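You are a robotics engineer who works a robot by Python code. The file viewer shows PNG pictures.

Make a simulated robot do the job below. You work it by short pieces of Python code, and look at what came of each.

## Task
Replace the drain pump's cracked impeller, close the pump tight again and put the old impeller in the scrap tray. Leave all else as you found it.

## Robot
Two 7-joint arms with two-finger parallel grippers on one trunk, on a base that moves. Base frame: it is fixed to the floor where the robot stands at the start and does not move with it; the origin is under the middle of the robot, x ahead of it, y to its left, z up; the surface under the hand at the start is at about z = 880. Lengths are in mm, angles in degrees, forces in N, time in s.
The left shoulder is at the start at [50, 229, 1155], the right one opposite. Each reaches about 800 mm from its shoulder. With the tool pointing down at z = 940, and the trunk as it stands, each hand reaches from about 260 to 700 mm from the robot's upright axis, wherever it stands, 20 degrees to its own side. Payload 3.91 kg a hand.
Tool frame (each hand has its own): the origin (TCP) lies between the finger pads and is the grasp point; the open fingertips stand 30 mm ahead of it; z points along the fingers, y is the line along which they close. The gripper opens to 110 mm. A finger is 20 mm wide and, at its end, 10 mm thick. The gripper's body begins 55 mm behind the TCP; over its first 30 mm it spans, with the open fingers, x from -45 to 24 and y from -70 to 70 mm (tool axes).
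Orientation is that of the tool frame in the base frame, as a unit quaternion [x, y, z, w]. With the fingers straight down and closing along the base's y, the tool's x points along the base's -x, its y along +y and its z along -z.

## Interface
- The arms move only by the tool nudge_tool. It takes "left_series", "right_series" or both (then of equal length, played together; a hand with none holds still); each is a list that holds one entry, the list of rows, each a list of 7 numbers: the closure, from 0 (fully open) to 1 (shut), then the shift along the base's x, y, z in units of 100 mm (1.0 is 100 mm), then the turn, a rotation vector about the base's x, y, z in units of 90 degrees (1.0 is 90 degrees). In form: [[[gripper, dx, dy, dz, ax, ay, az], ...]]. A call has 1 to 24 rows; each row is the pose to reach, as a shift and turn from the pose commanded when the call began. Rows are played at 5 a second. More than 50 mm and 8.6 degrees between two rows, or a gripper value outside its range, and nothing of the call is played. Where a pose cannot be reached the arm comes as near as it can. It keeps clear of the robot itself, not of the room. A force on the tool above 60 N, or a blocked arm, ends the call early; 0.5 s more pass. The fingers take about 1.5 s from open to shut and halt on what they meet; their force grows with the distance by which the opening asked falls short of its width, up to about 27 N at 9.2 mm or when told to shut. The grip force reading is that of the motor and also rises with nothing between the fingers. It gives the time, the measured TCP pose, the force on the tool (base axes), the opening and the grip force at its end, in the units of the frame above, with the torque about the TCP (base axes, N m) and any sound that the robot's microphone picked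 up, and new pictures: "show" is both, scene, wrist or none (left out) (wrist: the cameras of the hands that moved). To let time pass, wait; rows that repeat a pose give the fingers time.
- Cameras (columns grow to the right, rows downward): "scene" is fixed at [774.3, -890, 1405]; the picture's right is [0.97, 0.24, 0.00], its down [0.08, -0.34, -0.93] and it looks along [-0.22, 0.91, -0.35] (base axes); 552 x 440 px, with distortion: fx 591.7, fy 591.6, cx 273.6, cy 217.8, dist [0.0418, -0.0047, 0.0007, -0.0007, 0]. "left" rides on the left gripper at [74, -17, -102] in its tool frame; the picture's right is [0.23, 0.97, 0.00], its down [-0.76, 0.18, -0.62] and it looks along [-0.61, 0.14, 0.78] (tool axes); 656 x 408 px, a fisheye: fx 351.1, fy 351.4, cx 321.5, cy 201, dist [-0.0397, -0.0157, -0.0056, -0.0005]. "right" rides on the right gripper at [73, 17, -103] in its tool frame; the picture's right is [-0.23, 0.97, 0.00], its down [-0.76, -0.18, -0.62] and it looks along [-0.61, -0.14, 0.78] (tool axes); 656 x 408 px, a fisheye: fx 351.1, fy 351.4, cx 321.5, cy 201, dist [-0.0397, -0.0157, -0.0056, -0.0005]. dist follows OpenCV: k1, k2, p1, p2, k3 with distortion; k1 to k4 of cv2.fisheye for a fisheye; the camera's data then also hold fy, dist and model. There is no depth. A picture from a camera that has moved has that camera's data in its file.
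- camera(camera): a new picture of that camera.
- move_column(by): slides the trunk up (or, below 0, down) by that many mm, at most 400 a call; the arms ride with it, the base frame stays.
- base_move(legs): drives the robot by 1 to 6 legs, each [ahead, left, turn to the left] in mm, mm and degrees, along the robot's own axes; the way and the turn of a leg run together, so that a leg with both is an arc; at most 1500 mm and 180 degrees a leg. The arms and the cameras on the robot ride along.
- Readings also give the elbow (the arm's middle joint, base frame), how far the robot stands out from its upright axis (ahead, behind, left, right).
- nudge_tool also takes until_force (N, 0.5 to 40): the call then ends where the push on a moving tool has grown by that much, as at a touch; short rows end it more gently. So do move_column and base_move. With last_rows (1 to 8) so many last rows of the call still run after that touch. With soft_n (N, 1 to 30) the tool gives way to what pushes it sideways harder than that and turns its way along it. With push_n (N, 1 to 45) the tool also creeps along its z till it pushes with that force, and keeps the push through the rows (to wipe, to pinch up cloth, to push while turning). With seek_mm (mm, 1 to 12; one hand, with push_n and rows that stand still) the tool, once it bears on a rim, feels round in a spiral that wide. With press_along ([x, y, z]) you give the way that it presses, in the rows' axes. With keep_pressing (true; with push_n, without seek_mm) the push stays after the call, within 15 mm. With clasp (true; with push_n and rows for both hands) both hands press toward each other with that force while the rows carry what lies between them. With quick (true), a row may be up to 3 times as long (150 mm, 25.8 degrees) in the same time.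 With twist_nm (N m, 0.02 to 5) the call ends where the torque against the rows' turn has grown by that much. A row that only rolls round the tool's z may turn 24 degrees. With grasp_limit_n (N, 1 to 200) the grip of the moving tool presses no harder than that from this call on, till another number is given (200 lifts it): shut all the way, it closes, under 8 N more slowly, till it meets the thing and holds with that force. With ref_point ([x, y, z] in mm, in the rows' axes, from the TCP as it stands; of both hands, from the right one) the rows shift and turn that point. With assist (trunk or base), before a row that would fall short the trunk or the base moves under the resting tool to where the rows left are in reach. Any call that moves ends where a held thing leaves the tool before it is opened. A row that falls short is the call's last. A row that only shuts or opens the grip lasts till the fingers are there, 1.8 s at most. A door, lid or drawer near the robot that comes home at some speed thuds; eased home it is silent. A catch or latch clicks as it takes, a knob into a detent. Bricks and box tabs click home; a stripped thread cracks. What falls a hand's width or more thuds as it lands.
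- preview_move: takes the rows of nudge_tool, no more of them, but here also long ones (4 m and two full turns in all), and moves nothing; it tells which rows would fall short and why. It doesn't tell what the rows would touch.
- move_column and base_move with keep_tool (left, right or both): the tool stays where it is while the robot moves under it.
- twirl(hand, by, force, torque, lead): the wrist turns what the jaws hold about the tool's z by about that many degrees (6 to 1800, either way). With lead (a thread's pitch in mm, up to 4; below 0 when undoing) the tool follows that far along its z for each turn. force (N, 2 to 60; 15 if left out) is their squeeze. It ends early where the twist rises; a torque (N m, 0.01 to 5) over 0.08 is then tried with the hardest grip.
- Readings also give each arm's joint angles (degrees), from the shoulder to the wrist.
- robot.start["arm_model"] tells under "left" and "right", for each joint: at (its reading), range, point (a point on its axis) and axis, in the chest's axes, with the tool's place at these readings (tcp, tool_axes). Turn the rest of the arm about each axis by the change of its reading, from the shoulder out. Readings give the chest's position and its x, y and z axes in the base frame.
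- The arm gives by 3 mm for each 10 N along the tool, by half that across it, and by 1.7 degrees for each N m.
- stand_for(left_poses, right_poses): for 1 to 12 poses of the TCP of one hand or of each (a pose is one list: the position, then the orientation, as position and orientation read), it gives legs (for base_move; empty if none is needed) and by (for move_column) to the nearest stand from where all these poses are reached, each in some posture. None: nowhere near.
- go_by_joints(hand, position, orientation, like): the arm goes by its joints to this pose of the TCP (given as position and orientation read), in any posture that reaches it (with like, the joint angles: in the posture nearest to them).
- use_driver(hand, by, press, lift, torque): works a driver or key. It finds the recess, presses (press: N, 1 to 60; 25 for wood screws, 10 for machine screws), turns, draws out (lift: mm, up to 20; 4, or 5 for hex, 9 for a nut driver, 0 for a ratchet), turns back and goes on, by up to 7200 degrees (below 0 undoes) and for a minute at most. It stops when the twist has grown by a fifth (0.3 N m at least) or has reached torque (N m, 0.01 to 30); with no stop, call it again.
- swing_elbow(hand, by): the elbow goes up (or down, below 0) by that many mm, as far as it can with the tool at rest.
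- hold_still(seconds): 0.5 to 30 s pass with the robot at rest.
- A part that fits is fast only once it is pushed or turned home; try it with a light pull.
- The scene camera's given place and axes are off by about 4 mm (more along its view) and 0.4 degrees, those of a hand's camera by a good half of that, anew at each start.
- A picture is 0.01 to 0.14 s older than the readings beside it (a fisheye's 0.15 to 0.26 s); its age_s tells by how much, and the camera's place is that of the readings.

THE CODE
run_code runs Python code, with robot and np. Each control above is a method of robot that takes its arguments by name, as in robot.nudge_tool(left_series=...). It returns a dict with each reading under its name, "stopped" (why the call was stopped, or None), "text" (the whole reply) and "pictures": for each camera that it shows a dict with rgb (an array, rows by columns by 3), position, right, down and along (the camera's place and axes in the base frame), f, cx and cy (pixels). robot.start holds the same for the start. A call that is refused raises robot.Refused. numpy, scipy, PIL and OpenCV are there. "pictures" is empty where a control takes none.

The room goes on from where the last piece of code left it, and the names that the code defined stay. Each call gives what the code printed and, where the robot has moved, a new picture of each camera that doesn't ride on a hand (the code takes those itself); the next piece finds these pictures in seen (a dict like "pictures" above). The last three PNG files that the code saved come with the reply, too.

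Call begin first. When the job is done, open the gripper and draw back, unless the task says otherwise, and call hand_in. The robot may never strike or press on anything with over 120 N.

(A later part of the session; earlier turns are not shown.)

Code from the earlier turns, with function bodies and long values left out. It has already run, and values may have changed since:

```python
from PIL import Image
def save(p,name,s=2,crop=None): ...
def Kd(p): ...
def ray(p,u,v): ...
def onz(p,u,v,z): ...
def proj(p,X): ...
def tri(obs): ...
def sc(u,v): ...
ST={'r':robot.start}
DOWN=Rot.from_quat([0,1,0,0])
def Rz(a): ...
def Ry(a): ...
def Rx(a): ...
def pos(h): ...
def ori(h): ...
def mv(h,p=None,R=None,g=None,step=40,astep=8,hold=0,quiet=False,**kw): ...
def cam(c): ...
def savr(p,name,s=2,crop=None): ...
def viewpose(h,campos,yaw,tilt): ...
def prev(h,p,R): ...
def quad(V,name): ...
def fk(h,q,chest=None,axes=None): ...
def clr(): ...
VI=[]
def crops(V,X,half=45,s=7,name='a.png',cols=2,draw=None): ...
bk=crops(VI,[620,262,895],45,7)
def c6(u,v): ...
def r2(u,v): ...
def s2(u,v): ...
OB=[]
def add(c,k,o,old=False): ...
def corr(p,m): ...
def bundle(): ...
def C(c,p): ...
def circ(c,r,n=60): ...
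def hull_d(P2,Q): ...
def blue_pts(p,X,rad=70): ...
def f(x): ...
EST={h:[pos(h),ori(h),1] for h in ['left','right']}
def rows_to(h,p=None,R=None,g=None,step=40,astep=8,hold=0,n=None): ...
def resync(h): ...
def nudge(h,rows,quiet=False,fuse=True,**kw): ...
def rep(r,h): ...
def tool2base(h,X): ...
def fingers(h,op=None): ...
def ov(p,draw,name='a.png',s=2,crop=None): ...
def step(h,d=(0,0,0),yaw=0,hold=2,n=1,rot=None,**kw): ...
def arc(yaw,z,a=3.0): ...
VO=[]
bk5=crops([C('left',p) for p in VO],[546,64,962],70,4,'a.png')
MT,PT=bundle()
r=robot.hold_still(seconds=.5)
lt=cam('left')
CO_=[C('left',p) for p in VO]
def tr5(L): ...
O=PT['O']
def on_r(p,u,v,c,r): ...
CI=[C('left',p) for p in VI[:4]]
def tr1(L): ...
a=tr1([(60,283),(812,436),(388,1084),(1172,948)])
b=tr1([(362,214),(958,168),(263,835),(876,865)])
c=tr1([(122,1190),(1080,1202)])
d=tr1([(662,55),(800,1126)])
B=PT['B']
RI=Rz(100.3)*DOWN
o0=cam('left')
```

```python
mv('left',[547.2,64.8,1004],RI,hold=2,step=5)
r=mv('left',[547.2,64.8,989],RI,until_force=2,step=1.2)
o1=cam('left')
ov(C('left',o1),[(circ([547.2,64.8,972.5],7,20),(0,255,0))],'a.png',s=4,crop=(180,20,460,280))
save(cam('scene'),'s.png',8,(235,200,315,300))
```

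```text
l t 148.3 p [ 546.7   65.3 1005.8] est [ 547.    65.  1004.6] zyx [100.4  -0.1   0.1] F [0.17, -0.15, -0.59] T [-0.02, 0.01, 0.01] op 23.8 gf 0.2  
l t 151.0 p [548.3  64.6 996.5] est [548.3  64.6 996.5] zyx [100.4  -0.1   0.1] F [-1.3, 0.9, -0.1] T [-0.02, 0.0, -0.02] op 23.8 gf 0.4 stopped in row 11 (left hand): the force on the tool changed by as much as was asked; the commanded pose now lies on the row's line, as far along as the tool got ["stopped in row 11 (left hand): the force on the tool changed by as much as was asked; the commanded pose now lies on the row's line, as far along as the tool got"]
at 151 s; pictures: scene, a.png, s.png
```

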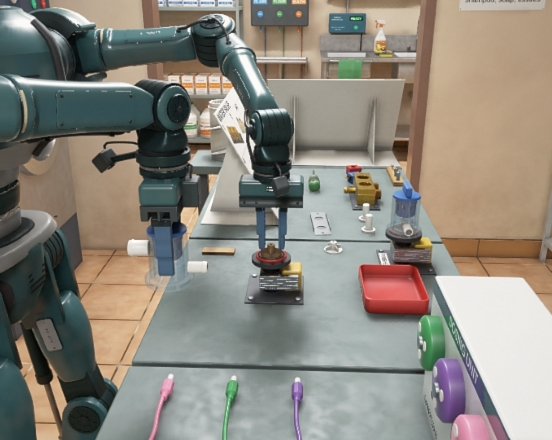

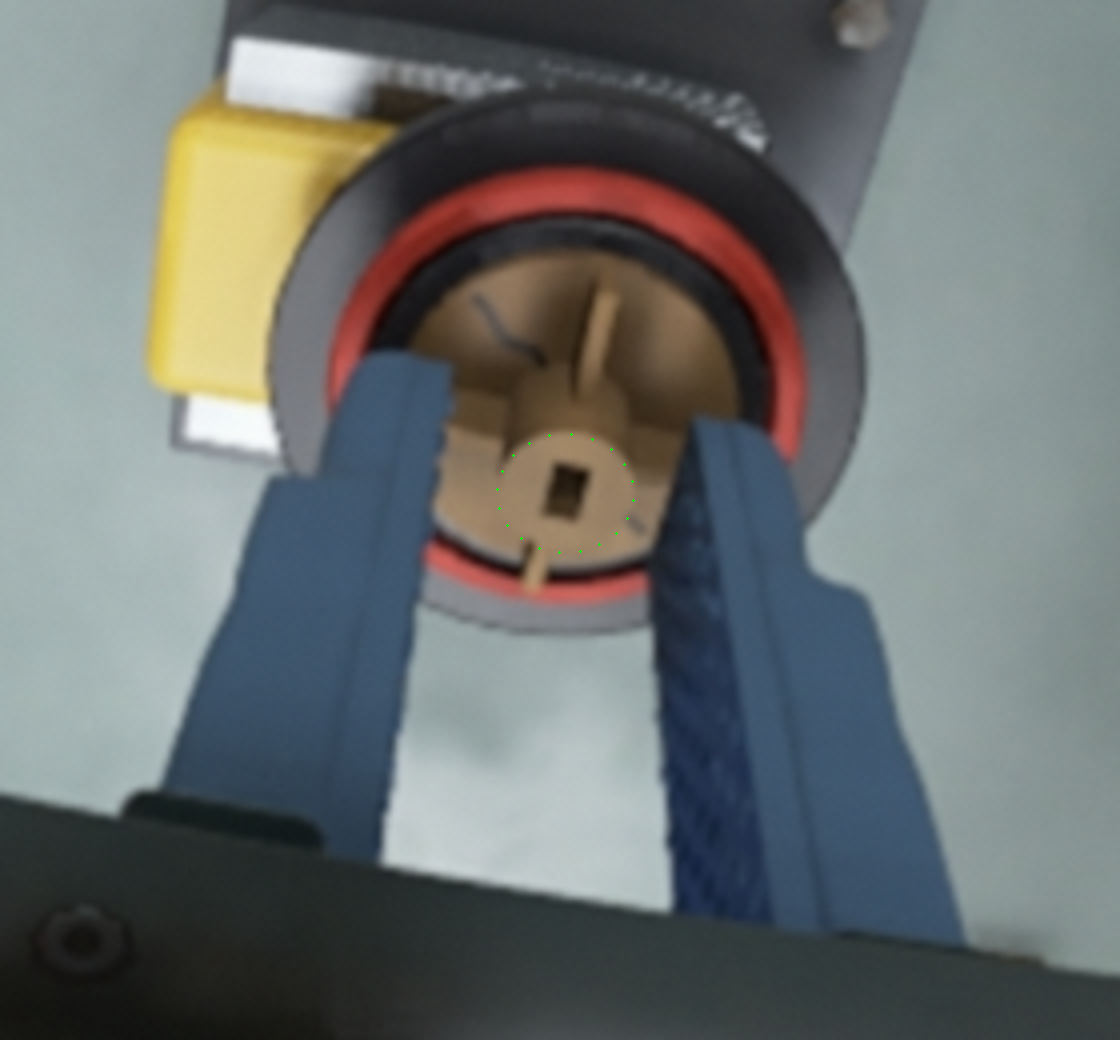

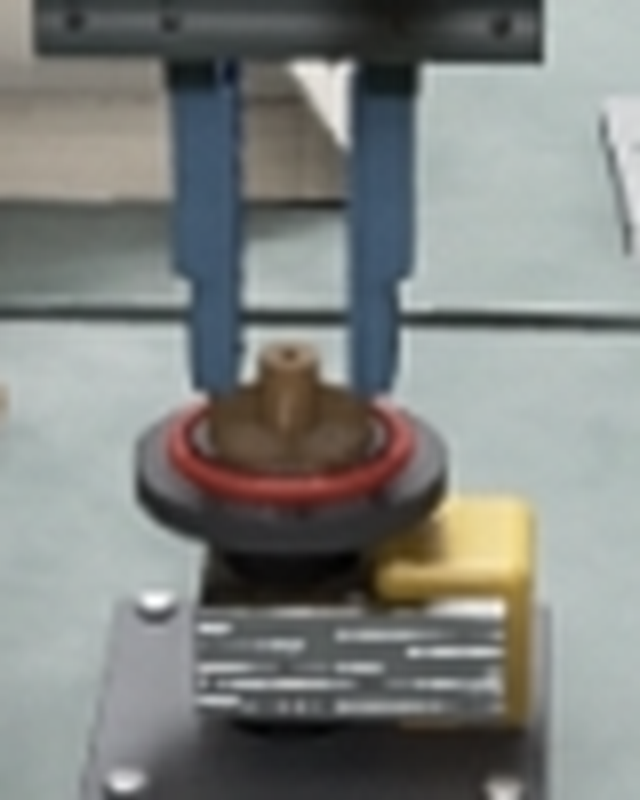

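```python
step('left',(-1,0,1.0),fuse=False)
r=mv('left',g=1.0,hold=6,fuse=False,grasp_limit_n=200)
r=robot.hold_still(seconds=.6); ST['r']=r; rep(r,'left')
o2=cam('left'); OLDG=[pos('left'),ori('left'),EST['left'][0].copy()]
ov(C('left',o2),[(circ([547.2,64.8,972.5],7,20),(0,255,0))],'a.png',s=4,crop=(180,20,460,280))
save(cam('scene'),'s.png',8,(235,200,315,300))
```

```text
l t 151.6 p [547.1  65.6 997.3] est [547.3  64.6 997.5] zyx [100.4  -0.1   0.2] F [0.36, 0.14, 0.47] T [0.01, -0.01, 0.01] op 23.8 gf 0.0  
l t 153.6 p [547.2  65.6 997.3] est [547.3  64.6 997.5] zyx [100.4  -0.1   0.1] F [0.0, -0.03, 0.25] T [0.0, -0.01, 0.0] op 12.4 gf 27.2  
l t 154.2 p [547.2  65.6 997.3] est [547.3  64.6 997.5] zyx [100.4  -0.1   0.1] F [-0.24, 0.14, 0.79] T [-0.01, 0.0, 0.0] op 12.4 gf 27.0
at 154 s; pictures: scene, a.png, s.png
```

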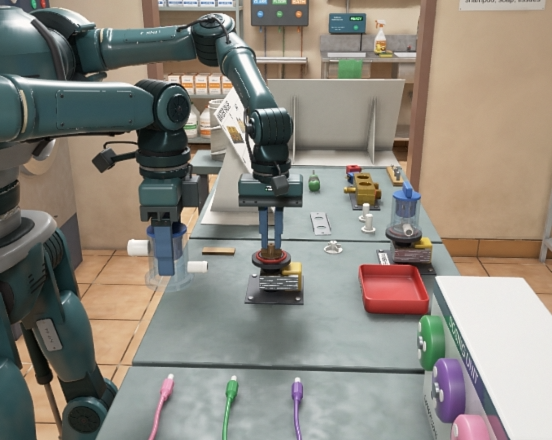

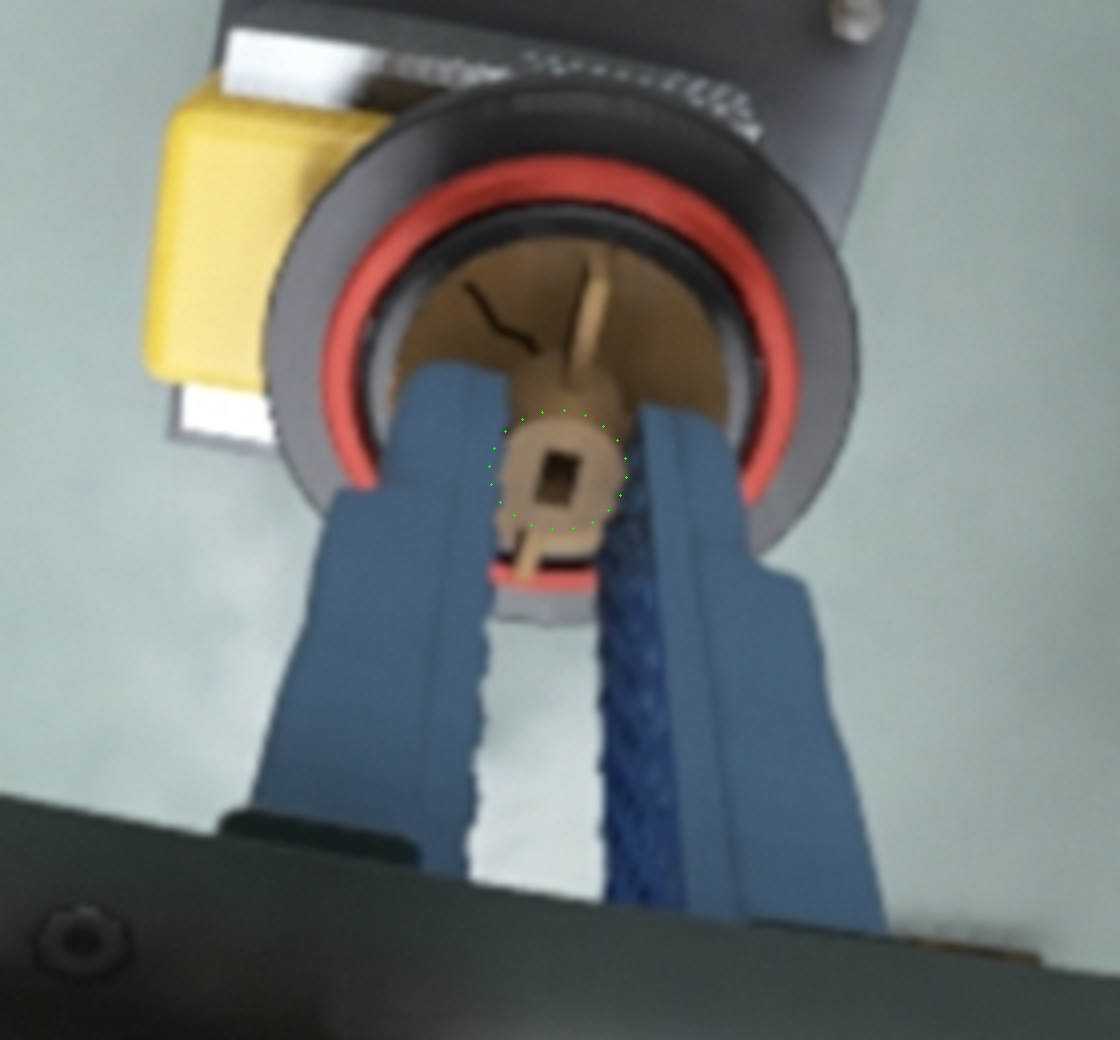

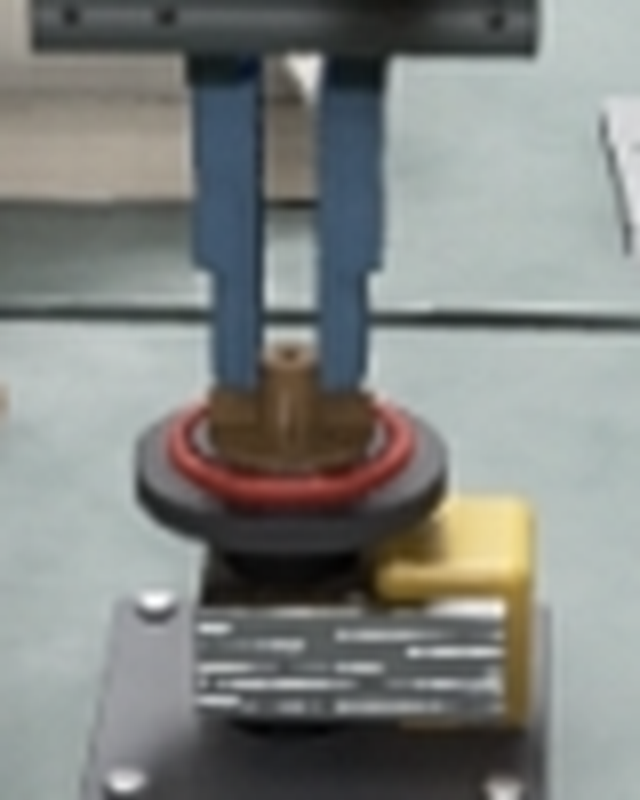

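```python
for i in range(12):
    r=step('left',(0,0,1.5),fuse=False)
    if r['stopped'] or r['left_mean force'][2]<-30: break
o3=cam('left'); save(o3,'a.png',4,(180,20,460,280))
save(cam('scene'),'s.png',8,(235,200,315,300))
```

```text
l t 154.9 p [545.9  65.8 998.2] est [547.3  64.6 999. ] zyx [100.4  -0.1   0.1] F [-0.29, -0.01, -0.01] T [-0.02, 0.01, 0.07] op 12.4 gf 27.1  
l t 155.6 p [ 546.1   66.7 1000.1] est [ 547.3   64.6 1000.5] zyx [100.4  -0.1   0.1] F [-0.16, 0.24, -0.18] T [-0.01, 0.02, 0.02] op 12.4 gf 26.9  
l t 156.3 p [ 547.2   65.7 1002.6] est [ 547.3   64.6 1002. ] zyx [100.4  -0.1   0.2] F [0.74, 0.27, -0.02] T [-0.01, 0.02, 0.01] op 12.4 gf 27.1  
l t 157.0 p [ 545.8   66.7 1002.7] est [ 547.3   64.6 1003.5] zyx [100.4  -0.1   0.1] F [0.3, 0.28, -0.09] T [0.0, 0.02, 0.0] op 12.4 gf 27.3  
l t 157.7 p [ 547.2   66.7 1005.5] est [ 547.3   64.6 1005. ] zyx [100.4  -0.1   0.1] F [0.35, 0.14, -0.11] T [0.04, 0.0, 0.01] op 12.4 gf 27.1  
l t 158.4 p [ 545.8   64.9 1003.9] est [ 547.3   64.6 1006.5] zyx [100.4  -0.2   0.1] F [0.77, 0.0, -0.31] T [-0.01, -0.05, 0.02] op 12.4 gf 27.2  
l t 159.1 p [ 545.9   65.2 1007.4] est [ 547.3   64.6 1008. ] zyx [100.5  -0.1   0.1] F [0.38, 0.05, -0.4] T [-0.03, 0.01, 0.02] op 12.4 gf 27.0  
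l t 159.8 p [ 546.2   65.1 1008.2] est [ 547.3   64.6 1009.5] zyx [100.5  -0.1   0.1] F [-0.27, 0.66, -0.18] T [0.02, 0.0, 0.03] op 12.4 gf 27.2  
l t 160.5 p [ 545.3   67.9 1010.8] est [ 547.3   64.6 1011. ] zyx [100.5  -0.1   0.1] F [-0.04, 0.03, 0.22] T [-0.01, -0.01, 0.03] op 12.4 gf 27.0  
l t 161.2 p [ 545.    65.7 1012.3] est [ 547.3   64.6 1012.5] zyx [100.5  -0.1   0.1] F [0.04, -0.02, -0.09] T [0.0, -0.03, -0.04] op 12.4 gf 27.2  
l t 161.9 p [ 546.5   65.6 1013.5] est [ 547.3   64.6 1014. ] zyx [100.5  -0.1   0.1] F [0.09, 0.15, 0.18] T [-0.03, -0.02, -0.02] op 12.4 gf 27.0  
l t 162.6 p [ 545.4   66.6 1014.9] est [ 547.3   64.6 1015.5] zyx [100.5  -0.1   0.1] F [-0.13, 0.21, -0.47] T [0.02, 0.01, 0.0] op 12.4 gf 27.1
at 163 s; pictures: scene, a.png, s.png
```

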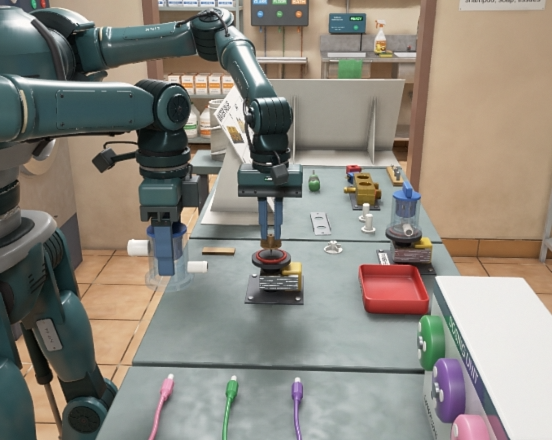

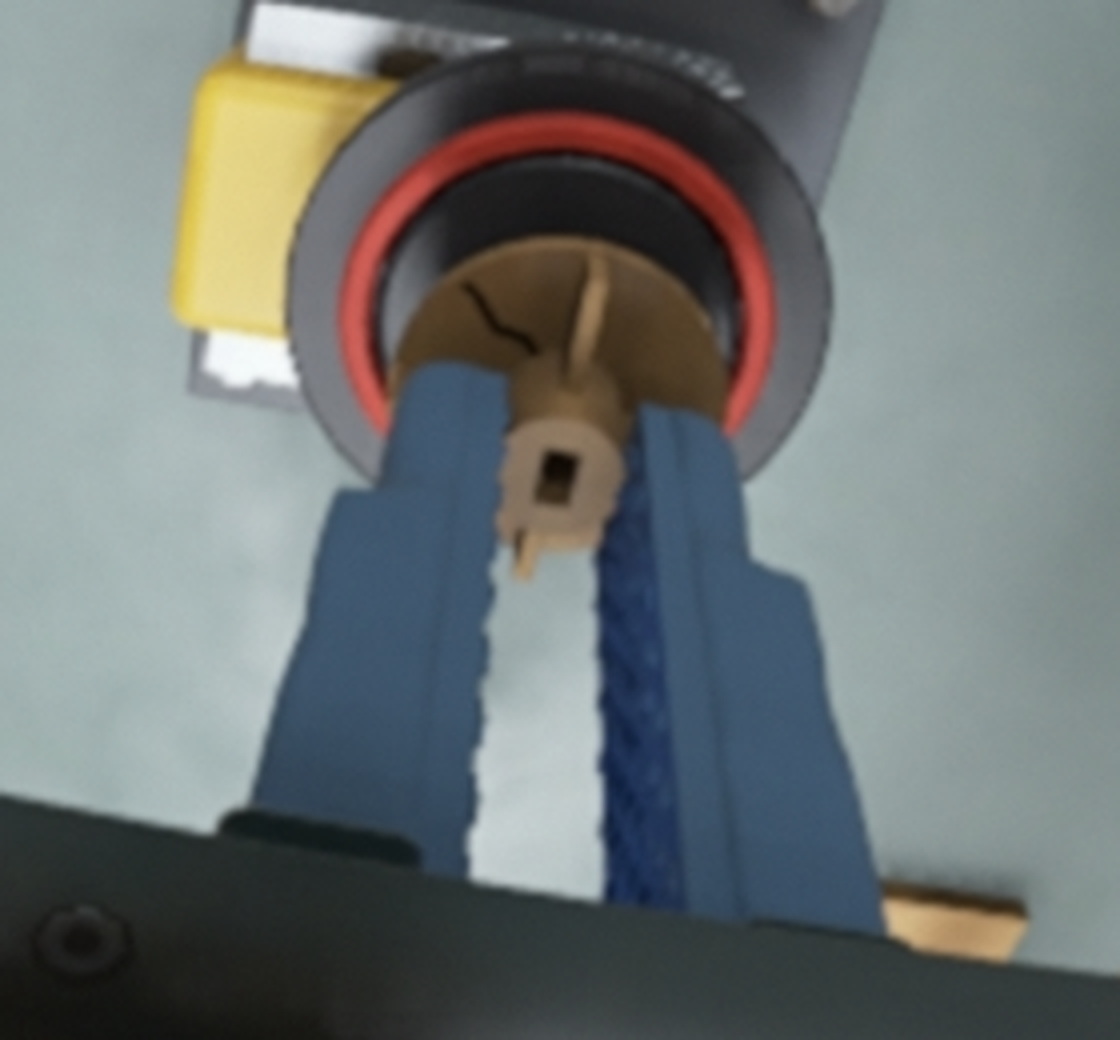

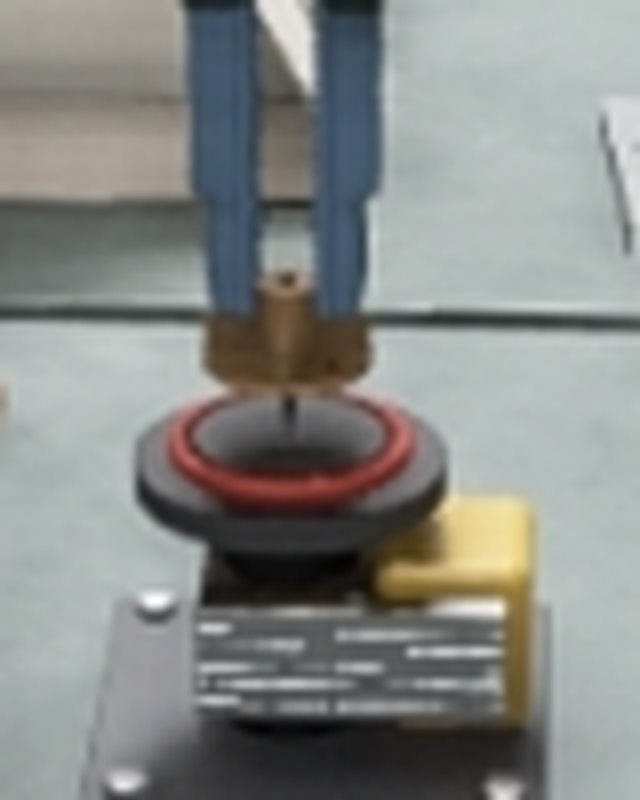

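```python
step('left',(0,0,6),n=2,hold=3); o4=cam('left'); s4=cam('scene'); P4=EST['left'][0].copy()
step('left',(0,0,25),n=2,hold=3); o5=cam('left')
mv('left',[630,165,1030],step=25); clr()
mv('left',[630,165,970],step=25); clr()
save(o5,'a.png',4,(180,20,460,280)); save(cam('left'),'b.png')
```

```text
l t 163.7 p [ 545.5   66.8 1021. ] est [ 546.4   65.7 1021.2] zyx [100.5  -0.1   0.1] F [-0.01, -0.23, -0.42] T [0.01, 0.0, 0.02] op 12.4 gf 26.8  
l t 164.8 p [ 545.7   65.  1046.4] est [ 546.2   65.5 1046.3] zyx [100.5  -0.1   0.1] F [0.29, -0.12, -0.18] T [0.02, -0.02, -0.01] op 12.4 gf 27.0  
l t 166.4 p [ 630.   166.1 1028.3] est [ 630.   165.3 1029.6] zyx [100.5  -0.1   0.1] F [0.5, 0.0, 0.4] T [0.01, 0.02, -0.01] op 12.5 gf 27.1  
  elbow [377.4, 306.5, 1297.2] q [95.4, 14.2, -115.0, 56.0, -71.9, 73.7, -46.6] poster clr 142
l t 167.4 p [630.2 165.9 970.1] est [630.  165.2 970. ] zyx [100.5  -0.1   0.1] F [0.1, 0.0, 0.2] T [0.03, 0.02, 0.0] op 12.5 gf 27.3  
  elbow [380.0, 300.3, 1262.1] q [88.9, 12.2, -116.0, 51.9, -74.1, 68.9, -47.6] poster clr 117
at 167 s; pictures: scene, a.png, b.png
```

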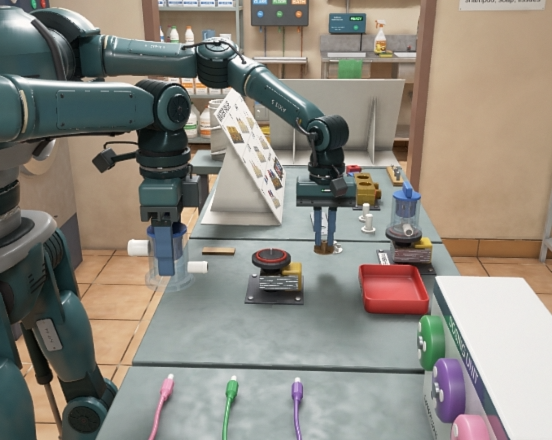

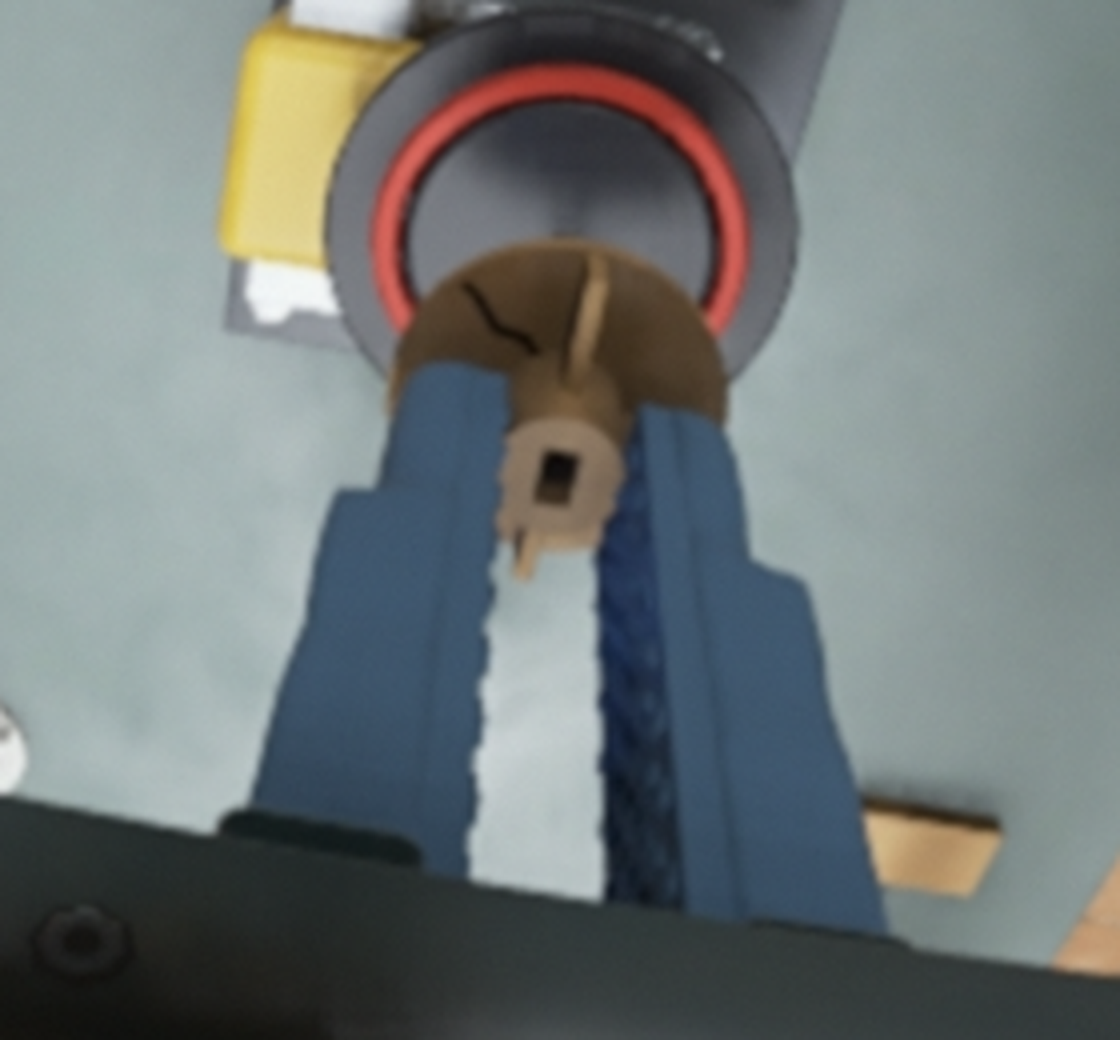

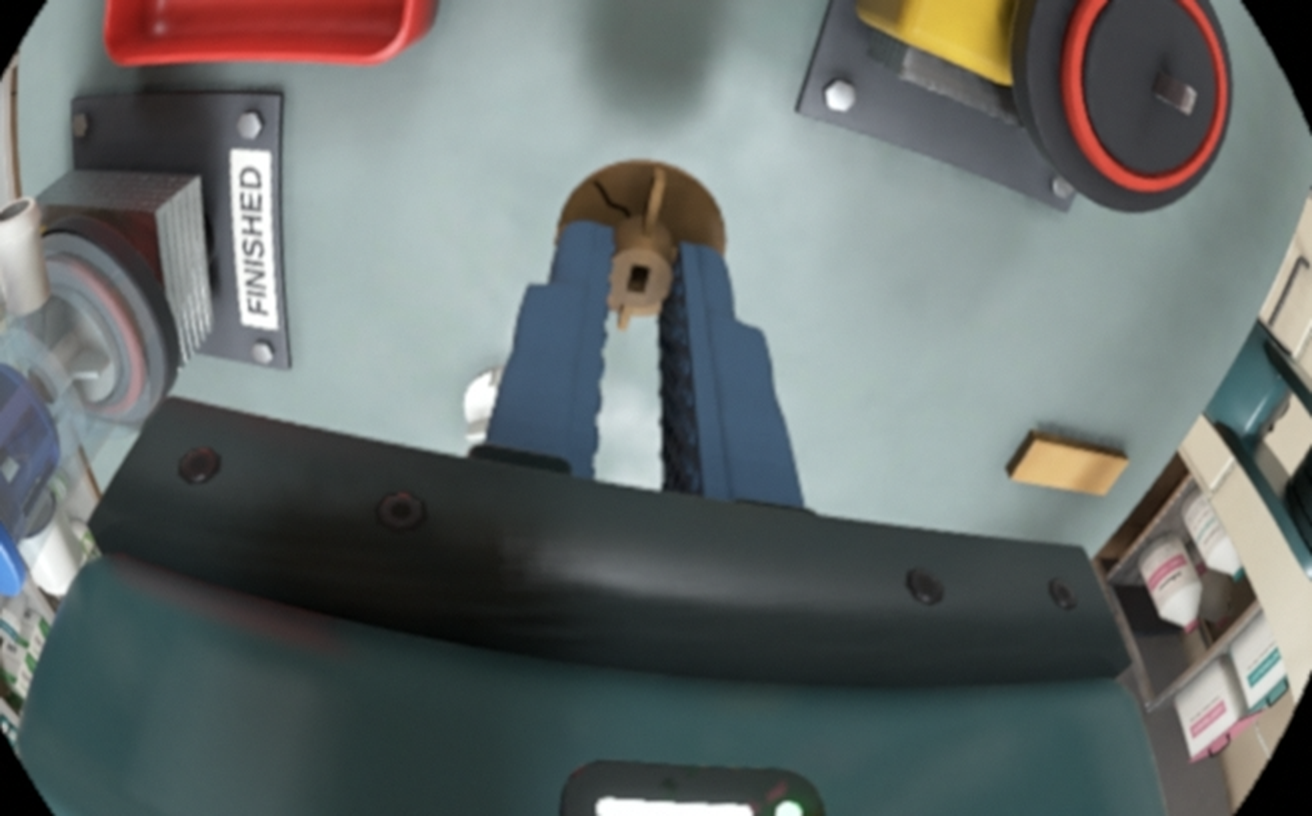

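```python
r=robot.swing_elbow(hand='left',by=30); ST['r']=r; rep(r,'left'); clr()
mv('left',[630,165,935],step=15); clr()
r=mv('left',[630,165,915],step=1.5,until_force=2); clr()
od=cam('left'); OLDP=pos('left')
save(od,'a.png',4,(180,20,460,280))
```

```text
l t 168.5 p [630.1 166.  970.1] est [630.  165.2 970. ] zyx [100.5  -0.1   0.1] F [0.3, 0.1, 0.3] T [-0.01, 0.02, -0.02] op 12.5 gf 27.0  
  elbow [381.7, 274.5, 1290.0] q [95.6, 7.8, -133.6, 52.0, -56.1, 61.7, -51.3] poster clr 150
l t 169.6 p [629.1 164.9 935.5] est [629.8 165.  935.1] zyx [100.5  -0.1   0.1] F [0.1, -0.7, -0.1] T [-0.01, -0.01, 0.03] op 12.5 gf 26.8  
  elbow [381.8, 275.5, 1259.1] q [88.7, 7.5, -128.7, 47.1, -62.4, 61.6, -51.5] poster clr 128
l t 172.0 p [629.9 165.1 924.3] est [629.9 165.1 924.3] zyx [100.5  -0.1   0.1] F [0.0, -0.6, -0.8] T [-0.01, 0.0, 0.0] op 12.4 gf 27.2 stopped in row 10 (left hand): the force on the tool changed by as much as was asked; the commanded pose now lies on the row's line, as far along as the tool got ["stopped in row 10 (left hand): the force on the tool changed by as much as was asked; the commanded pose now lies on the row's line, as far along as the tool got"]
  elbow [383.6, 273.5, 1250.5] q [86.2, 7.6, -125.5, 45.3, -65.8, 62.3, -51.7] poster clr 119
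at 172 s; pictures: scene, a.png
```

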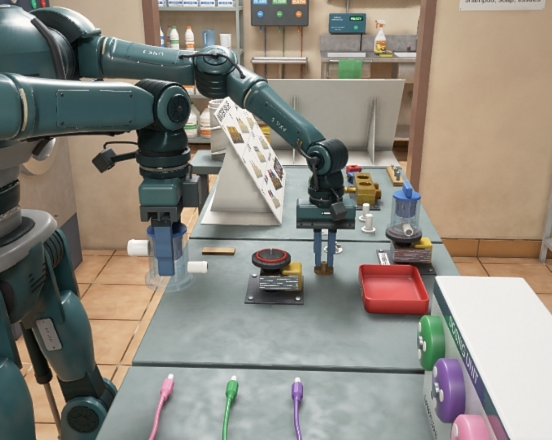

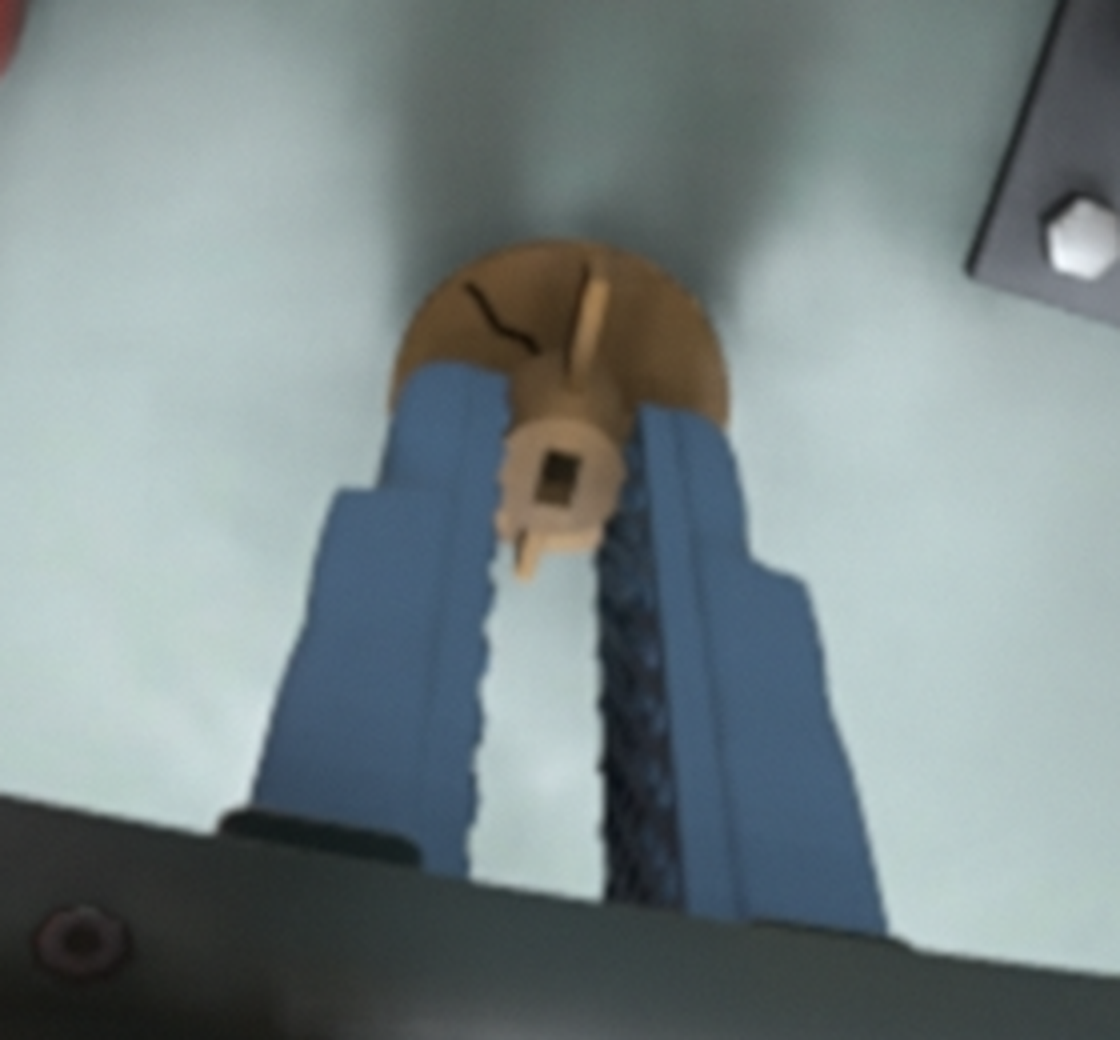

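```python
step('left',(0,0,-0.7),fuse=False)
mv('left',g=0.75,hold=4,fuse=False)
od2=cam('left')
step('left',(0,0,40),n=3); 
mv('left',[600,130,1030]); 
VS=[]
for yaw in [100.3,55,10]:
    mv('left',np.array([547,65,1015.]),Rz(yaw)*DOWN,g=0.55,hold=3); VS.append(cam('left'))
clr()
bk6=crops([C('left',p) for p in VS],[547.2,65,958],45,6,'a.png')
```

```text
l t 172.7 p [629.8 165.  924.3] est [629.9 165.1 923.6] zyx [100.5  -0.1   0.1] F [-0.28, 0.22, -0.17] T [-0.02, -0.01, 0.01] op 12.4 gf 27.4  
l t 174.1 p [629.6 165.2 923. ] est [629.9 165.1 923.6] zyx [100.5  -0.1   0.1] F [0.09, -0.18, 0.14] T [0.01, 0.0, 0.05] op 27.2 gf 0.1  
l t 175.2 p [629.1 165.2 963.7] est [629.5 165.1 963.6] zyx [100.5  -0.1   0.2] F [-0.07, -0.34, -0.33] T [0.01, 0.0, -0.01] op 27.2 gf 0.1  
l t 176.3 p [ 600.1  128.3 1029. ] est [ 600.   129.4 1029.7] zyx [100.5  -0.2   0.3] F [-0.4, -0.1, 0.8] T [-0.01, -0.01, 0.0] op 27.2 gf 0.1  
l t 177.5 p [ 547.    64.8 1015. ] est [ 547.   65. 1015.] zyx [100.4   0.2  -0.3] F [0.01, -0.36, -0.25] T [-0.01, 0.04, 0.01] op 49.6 gf 0.0  
l t 179.4 p [ 546.8   65.8 1015.5] est [ 547.    65.2 1015.1] zyx [55.   0.2 -0.1] F [-0.21, -0.07, 0.04] T [0.02, -0.01, -0.01] op 49.6 gf 0.0  
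l t 181.3 p [ 547.3   66.  1015.7] est [ 547.    65.2 1015.1] zyx [ 9.8  0.2 -0. ] F [0.0, -0.13, -0.1] T [0.02, 0.01, 0.03] op 49.6 gf 0.0  
  elbow [379.6, 287.6, 1312.4] q [98.2, 10.7, -116.6, 77.2, -75.3, 68.0, -113.4] poster clr 164
at 181 s; pictures: scene, a.png
```

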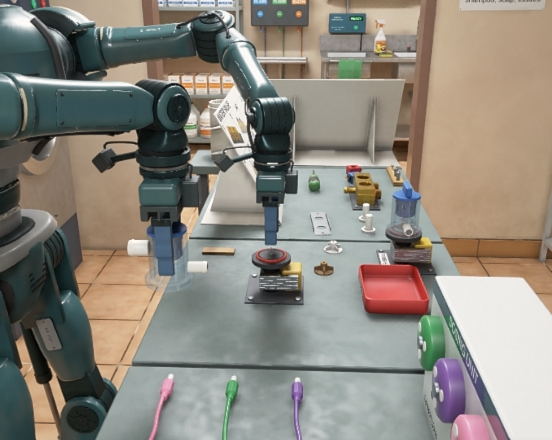

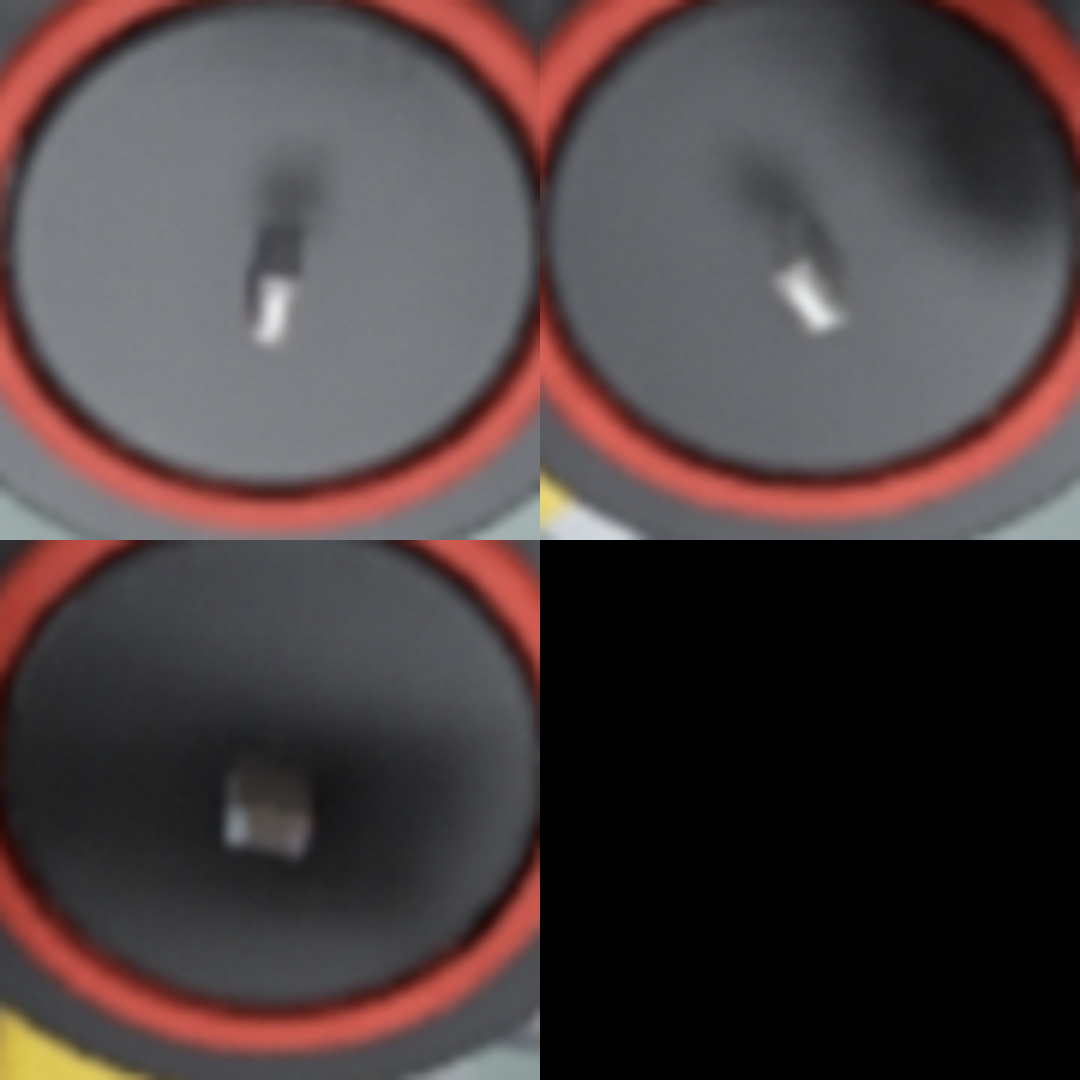

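```python
print(tri([bk6(273,310),bk6(810,298),bk6(268,830)]))
RS=Rz(131.3)*DOWN
mv('left',[600,180,1030],Rz(100)*DOWN,g=0.78); clr()
mv('left',[634.3,269,1000],RS); clr()
r=robot.swing_elbow(hand='left',by=40); ST['r']=r; clr()
mv('left',[634.3,269,965],RS,step=15); d=clr()
if d>95:
    mv('left',[634.3,269,940],RS,step=10,hold=3); clr()
n0=cam('left')
ov(C('left',n0),[(circ([634.3,269.05,898.5],7,20),(0,255,0))],'a.png',s=4,crop=(180,20,460,280))
```

```text
(array([546.96,  64.94, 963.91]), [0.64, 0.55, 0.71])
l t 184.1 p [ 600.2  180.9 1029.9] est [ 600.   180.2 1030. ] zyx [100.1   0.1  -0.3] F [-0.4, -0.3, -1.2] T [0.01, 0.01, 0.04] op 24.2 gf 0.0  
  elbow [365.1, 333.5, 1328.5] q [101.7, 18.7, -124.0, 68.0, -66.6, 67.2, -43.9] poster clr 167
l t 185.4 p [635.7 270.5 998.6] est [634.5 269.2 999.8] zyx [131.5   0.4  -0.1] F [-0.2, -0.2, -0.4] T [-0.01, 0.02, 0.01] op 24.2 gf 0.0  
  elbow [361.4, 344.1, 1290.6] q [93.8, 21.4, -122.9, 51.0, -65.9, 68.8, -29.6] poster clr 133
  elbow [370.5, 319.4, 1320.1] q [100.1, 15.8, -142.4, 51.1, -46.6, 61.7, -34.8] poster clr 161
l t 187.5 p [634.2 269.1 964.4] est [634.3 269.  964.9] zyx [131.2  -0.    0.1] F [-0.5, -0.2, 0.5] T [0.01, -0.01, 0.0] op 24.2 gf 0.1  
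  elbow [369.7, 322.8, 1292.0] q [93.8, 16.4, -136.8, 48.0, -53.1, 60.7, -33.5] poster clr 135
l t 188.7 p [634.4 268.6 940.7] est [634.3 268.9 940.1] zyx [131.2   0.   -0. ] F [-0.17, 0.22, -0.04] T [-0.01, 0.02, 0.02] op 24.2 gf 0.0  
  elbow [369.8, 322.8, 1269.3] q [91.1, 16.3, -134.9, 46.4, -55.2, 60.2, -33.6] poster clr 115
at 189 s; pictures: scene, a.png
```

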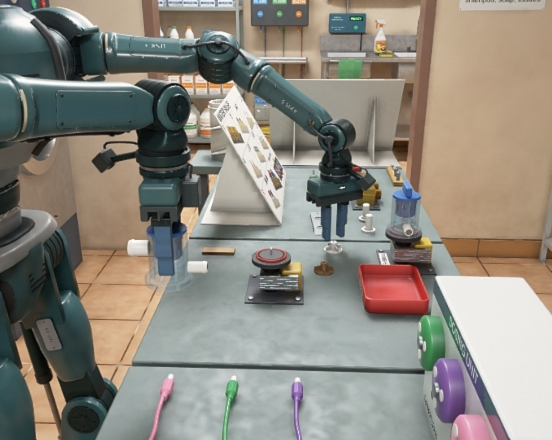

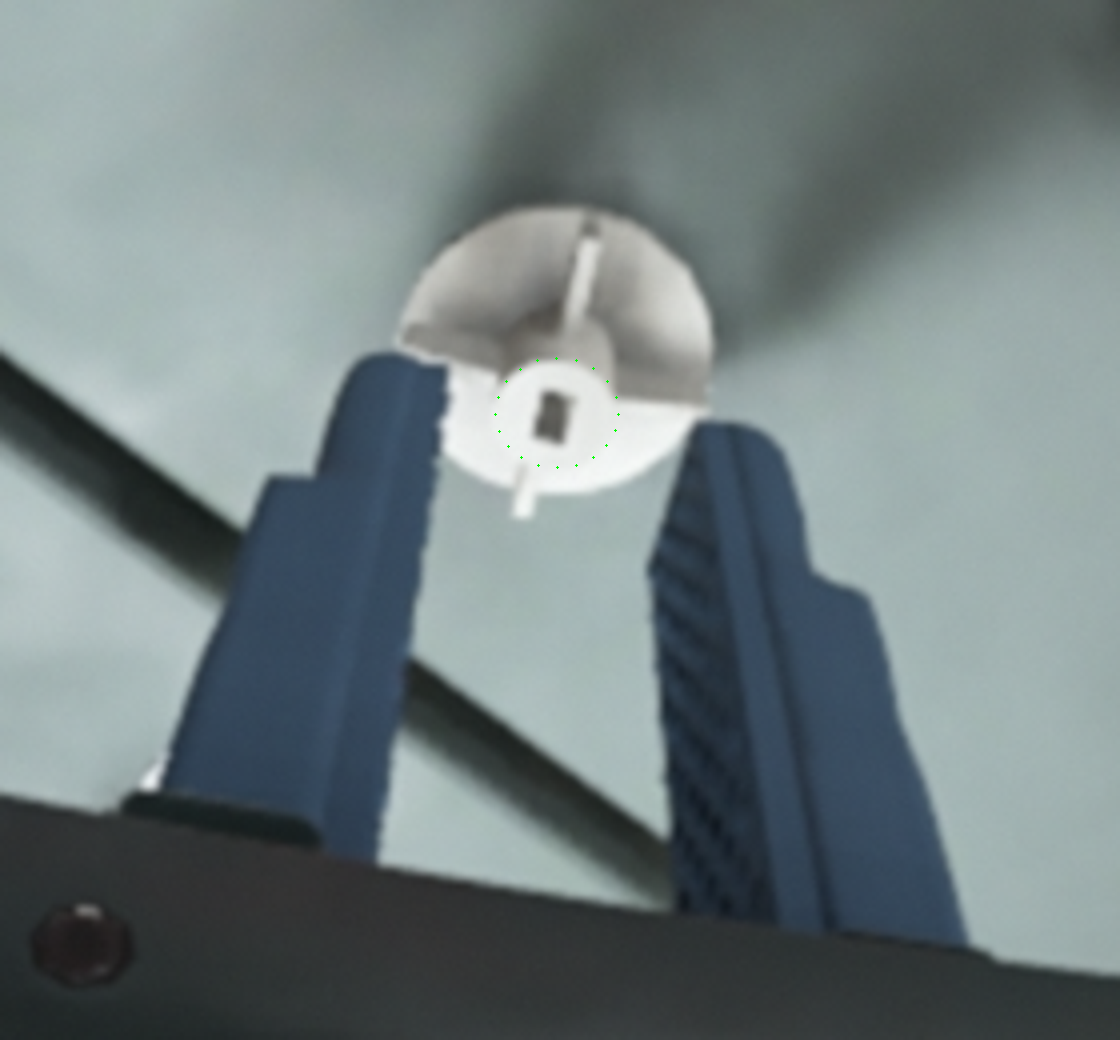

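```python
mv('left',[634.3,269,930],RS,step=5,hold=1)
r=mv('left',[634.3,269,916],RS,until_force=2,step=1.2); clr()
step('left',(0,0,0.8),fuse=False,hold=3)
n1=cam('left'); save(n1,'a.png',4,(180,20,460,280))
```

```text
l t 190.0 p [634.5 269.3 930.3] est [634.3 269.  930. ] zyx [131.2   0.   -0. ] F [0.3, 0.4, -0.4] T [-0.02, -0.02, 0.0] op 24.2 gf 0.0  
l t 192.2 p [635.2 267.5 923.2] est [635.2 267.5 923.2] zyx [131.2   0.   -0. ] F [0.2, 0.4, 1.3] T [-0.04, 0.04, 0.0] op 24.6 gf 0.7 stopped in row 9 (left hand): the force on the tool changed by as much as was asked; the commanded pose now lies on the row's line, as far along as the tool got ["stopped in row 9 (left hand): the force on the tool changed by as much as was asked; the commanded pose now lies on the row's line, as far along as the tool got"]
  elbow [369.8, 324.2, 1243.9] q [86.2, 17.2, -126.2, 43.4, -63.6, 62.4, -32.9] poster clr 91
l t 193.1 p [634.7 269.1 923.1] est [635.2 267.5 924. ] zyx [131.2   0.   -0. ] F [-0.09, -0.01, -0.06] T [0.0, -0.03, -0.02] op 24.2 gf 0.0
at 193 s; pictures: scene, a.png
```

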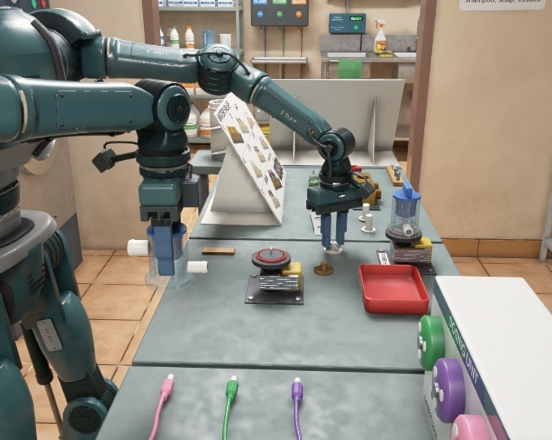

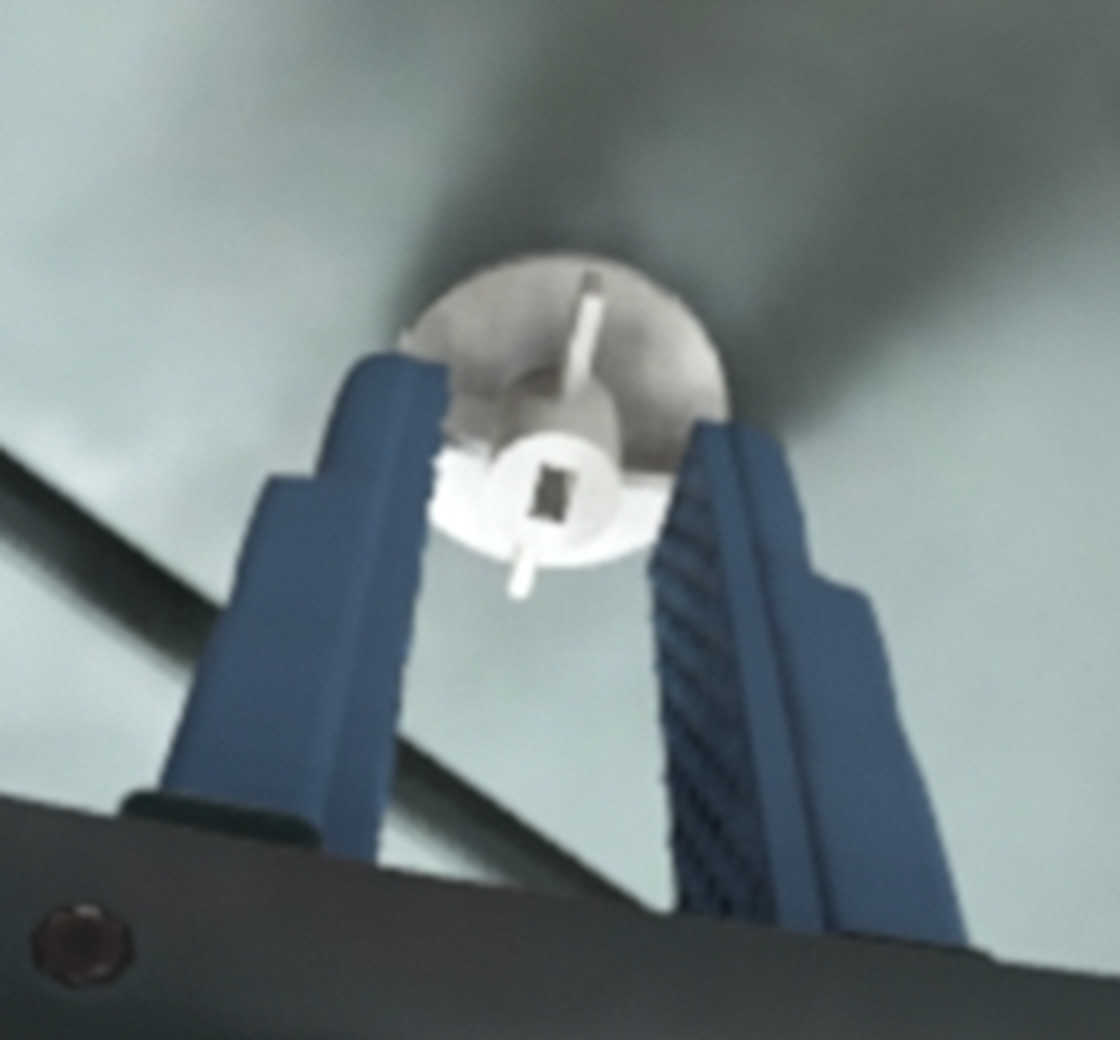

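```python
step('left',Rz(131.3).apply([1.3,0,0.4]),fuse=False,hold=3)
r=mv('left',g=1.0,hold=6,fuse=False)
n2=cam('left')
step('left',(0,0,15),n=3,hold=1); step('left',(0,0,80),n=4); clr()
n3=cam('left')
def side(ps,name,s=4,crop=(250,50,400,200)):
    ims=[np.array(Image.fromarray(p['rgb']).crop(crop).resize(((crop[2]-crop[0])*s,(crop[3]-crop[1])*s),Image.BICUBIC)) for p in ps]
    Image.fromarray(np.hstack(ims)).save(name)
side([o5,n3],'a.png',6,(265,65,375,180))
```

```text
l t 194.0 p [633.7 268.9 923.8] est [634.3 268.5 924.4] zyx [131.2   0.   -0. ] F [-0.16, 0.16, -0.18] T [0.03, 0.0, 0.0] op 24.2 gf 0.1  
l t 196.0 p [633.7 268.7 924.2] est [634.3 268.5 924.4] zyx [131.2   0.   -0. ] F [0.0, -0.13, 1.0] T [-0.01, 0.02, 0.03] op 12.3 gf 27.1  
l t 197.0 p [634.  271.  940.1] est [634.2 269.7 939.8] zyx [131.2  -0.2   0.1] F [0.4, 0.0, -0.1] T [0.0, 0.0, -0.01] op 12.3 gf 26.5  
l t 198.3 p [ 633.5  268.5 1018.4] est [ 633.9  269.3 1019.3] zyx [131.2   0.   -0. ] F [0.3, 0.11, 0.27] T [-0.04, 0.0, 0.01] op 12.3 gf 27.5  
  elbow [359.2, 352.3, 1306.7] q [98.0, 22.0, -125.0, 54.1, -64.0, 69.6, -28.8] poster clr 144
at 198 s; pictures: scene, a.png
```

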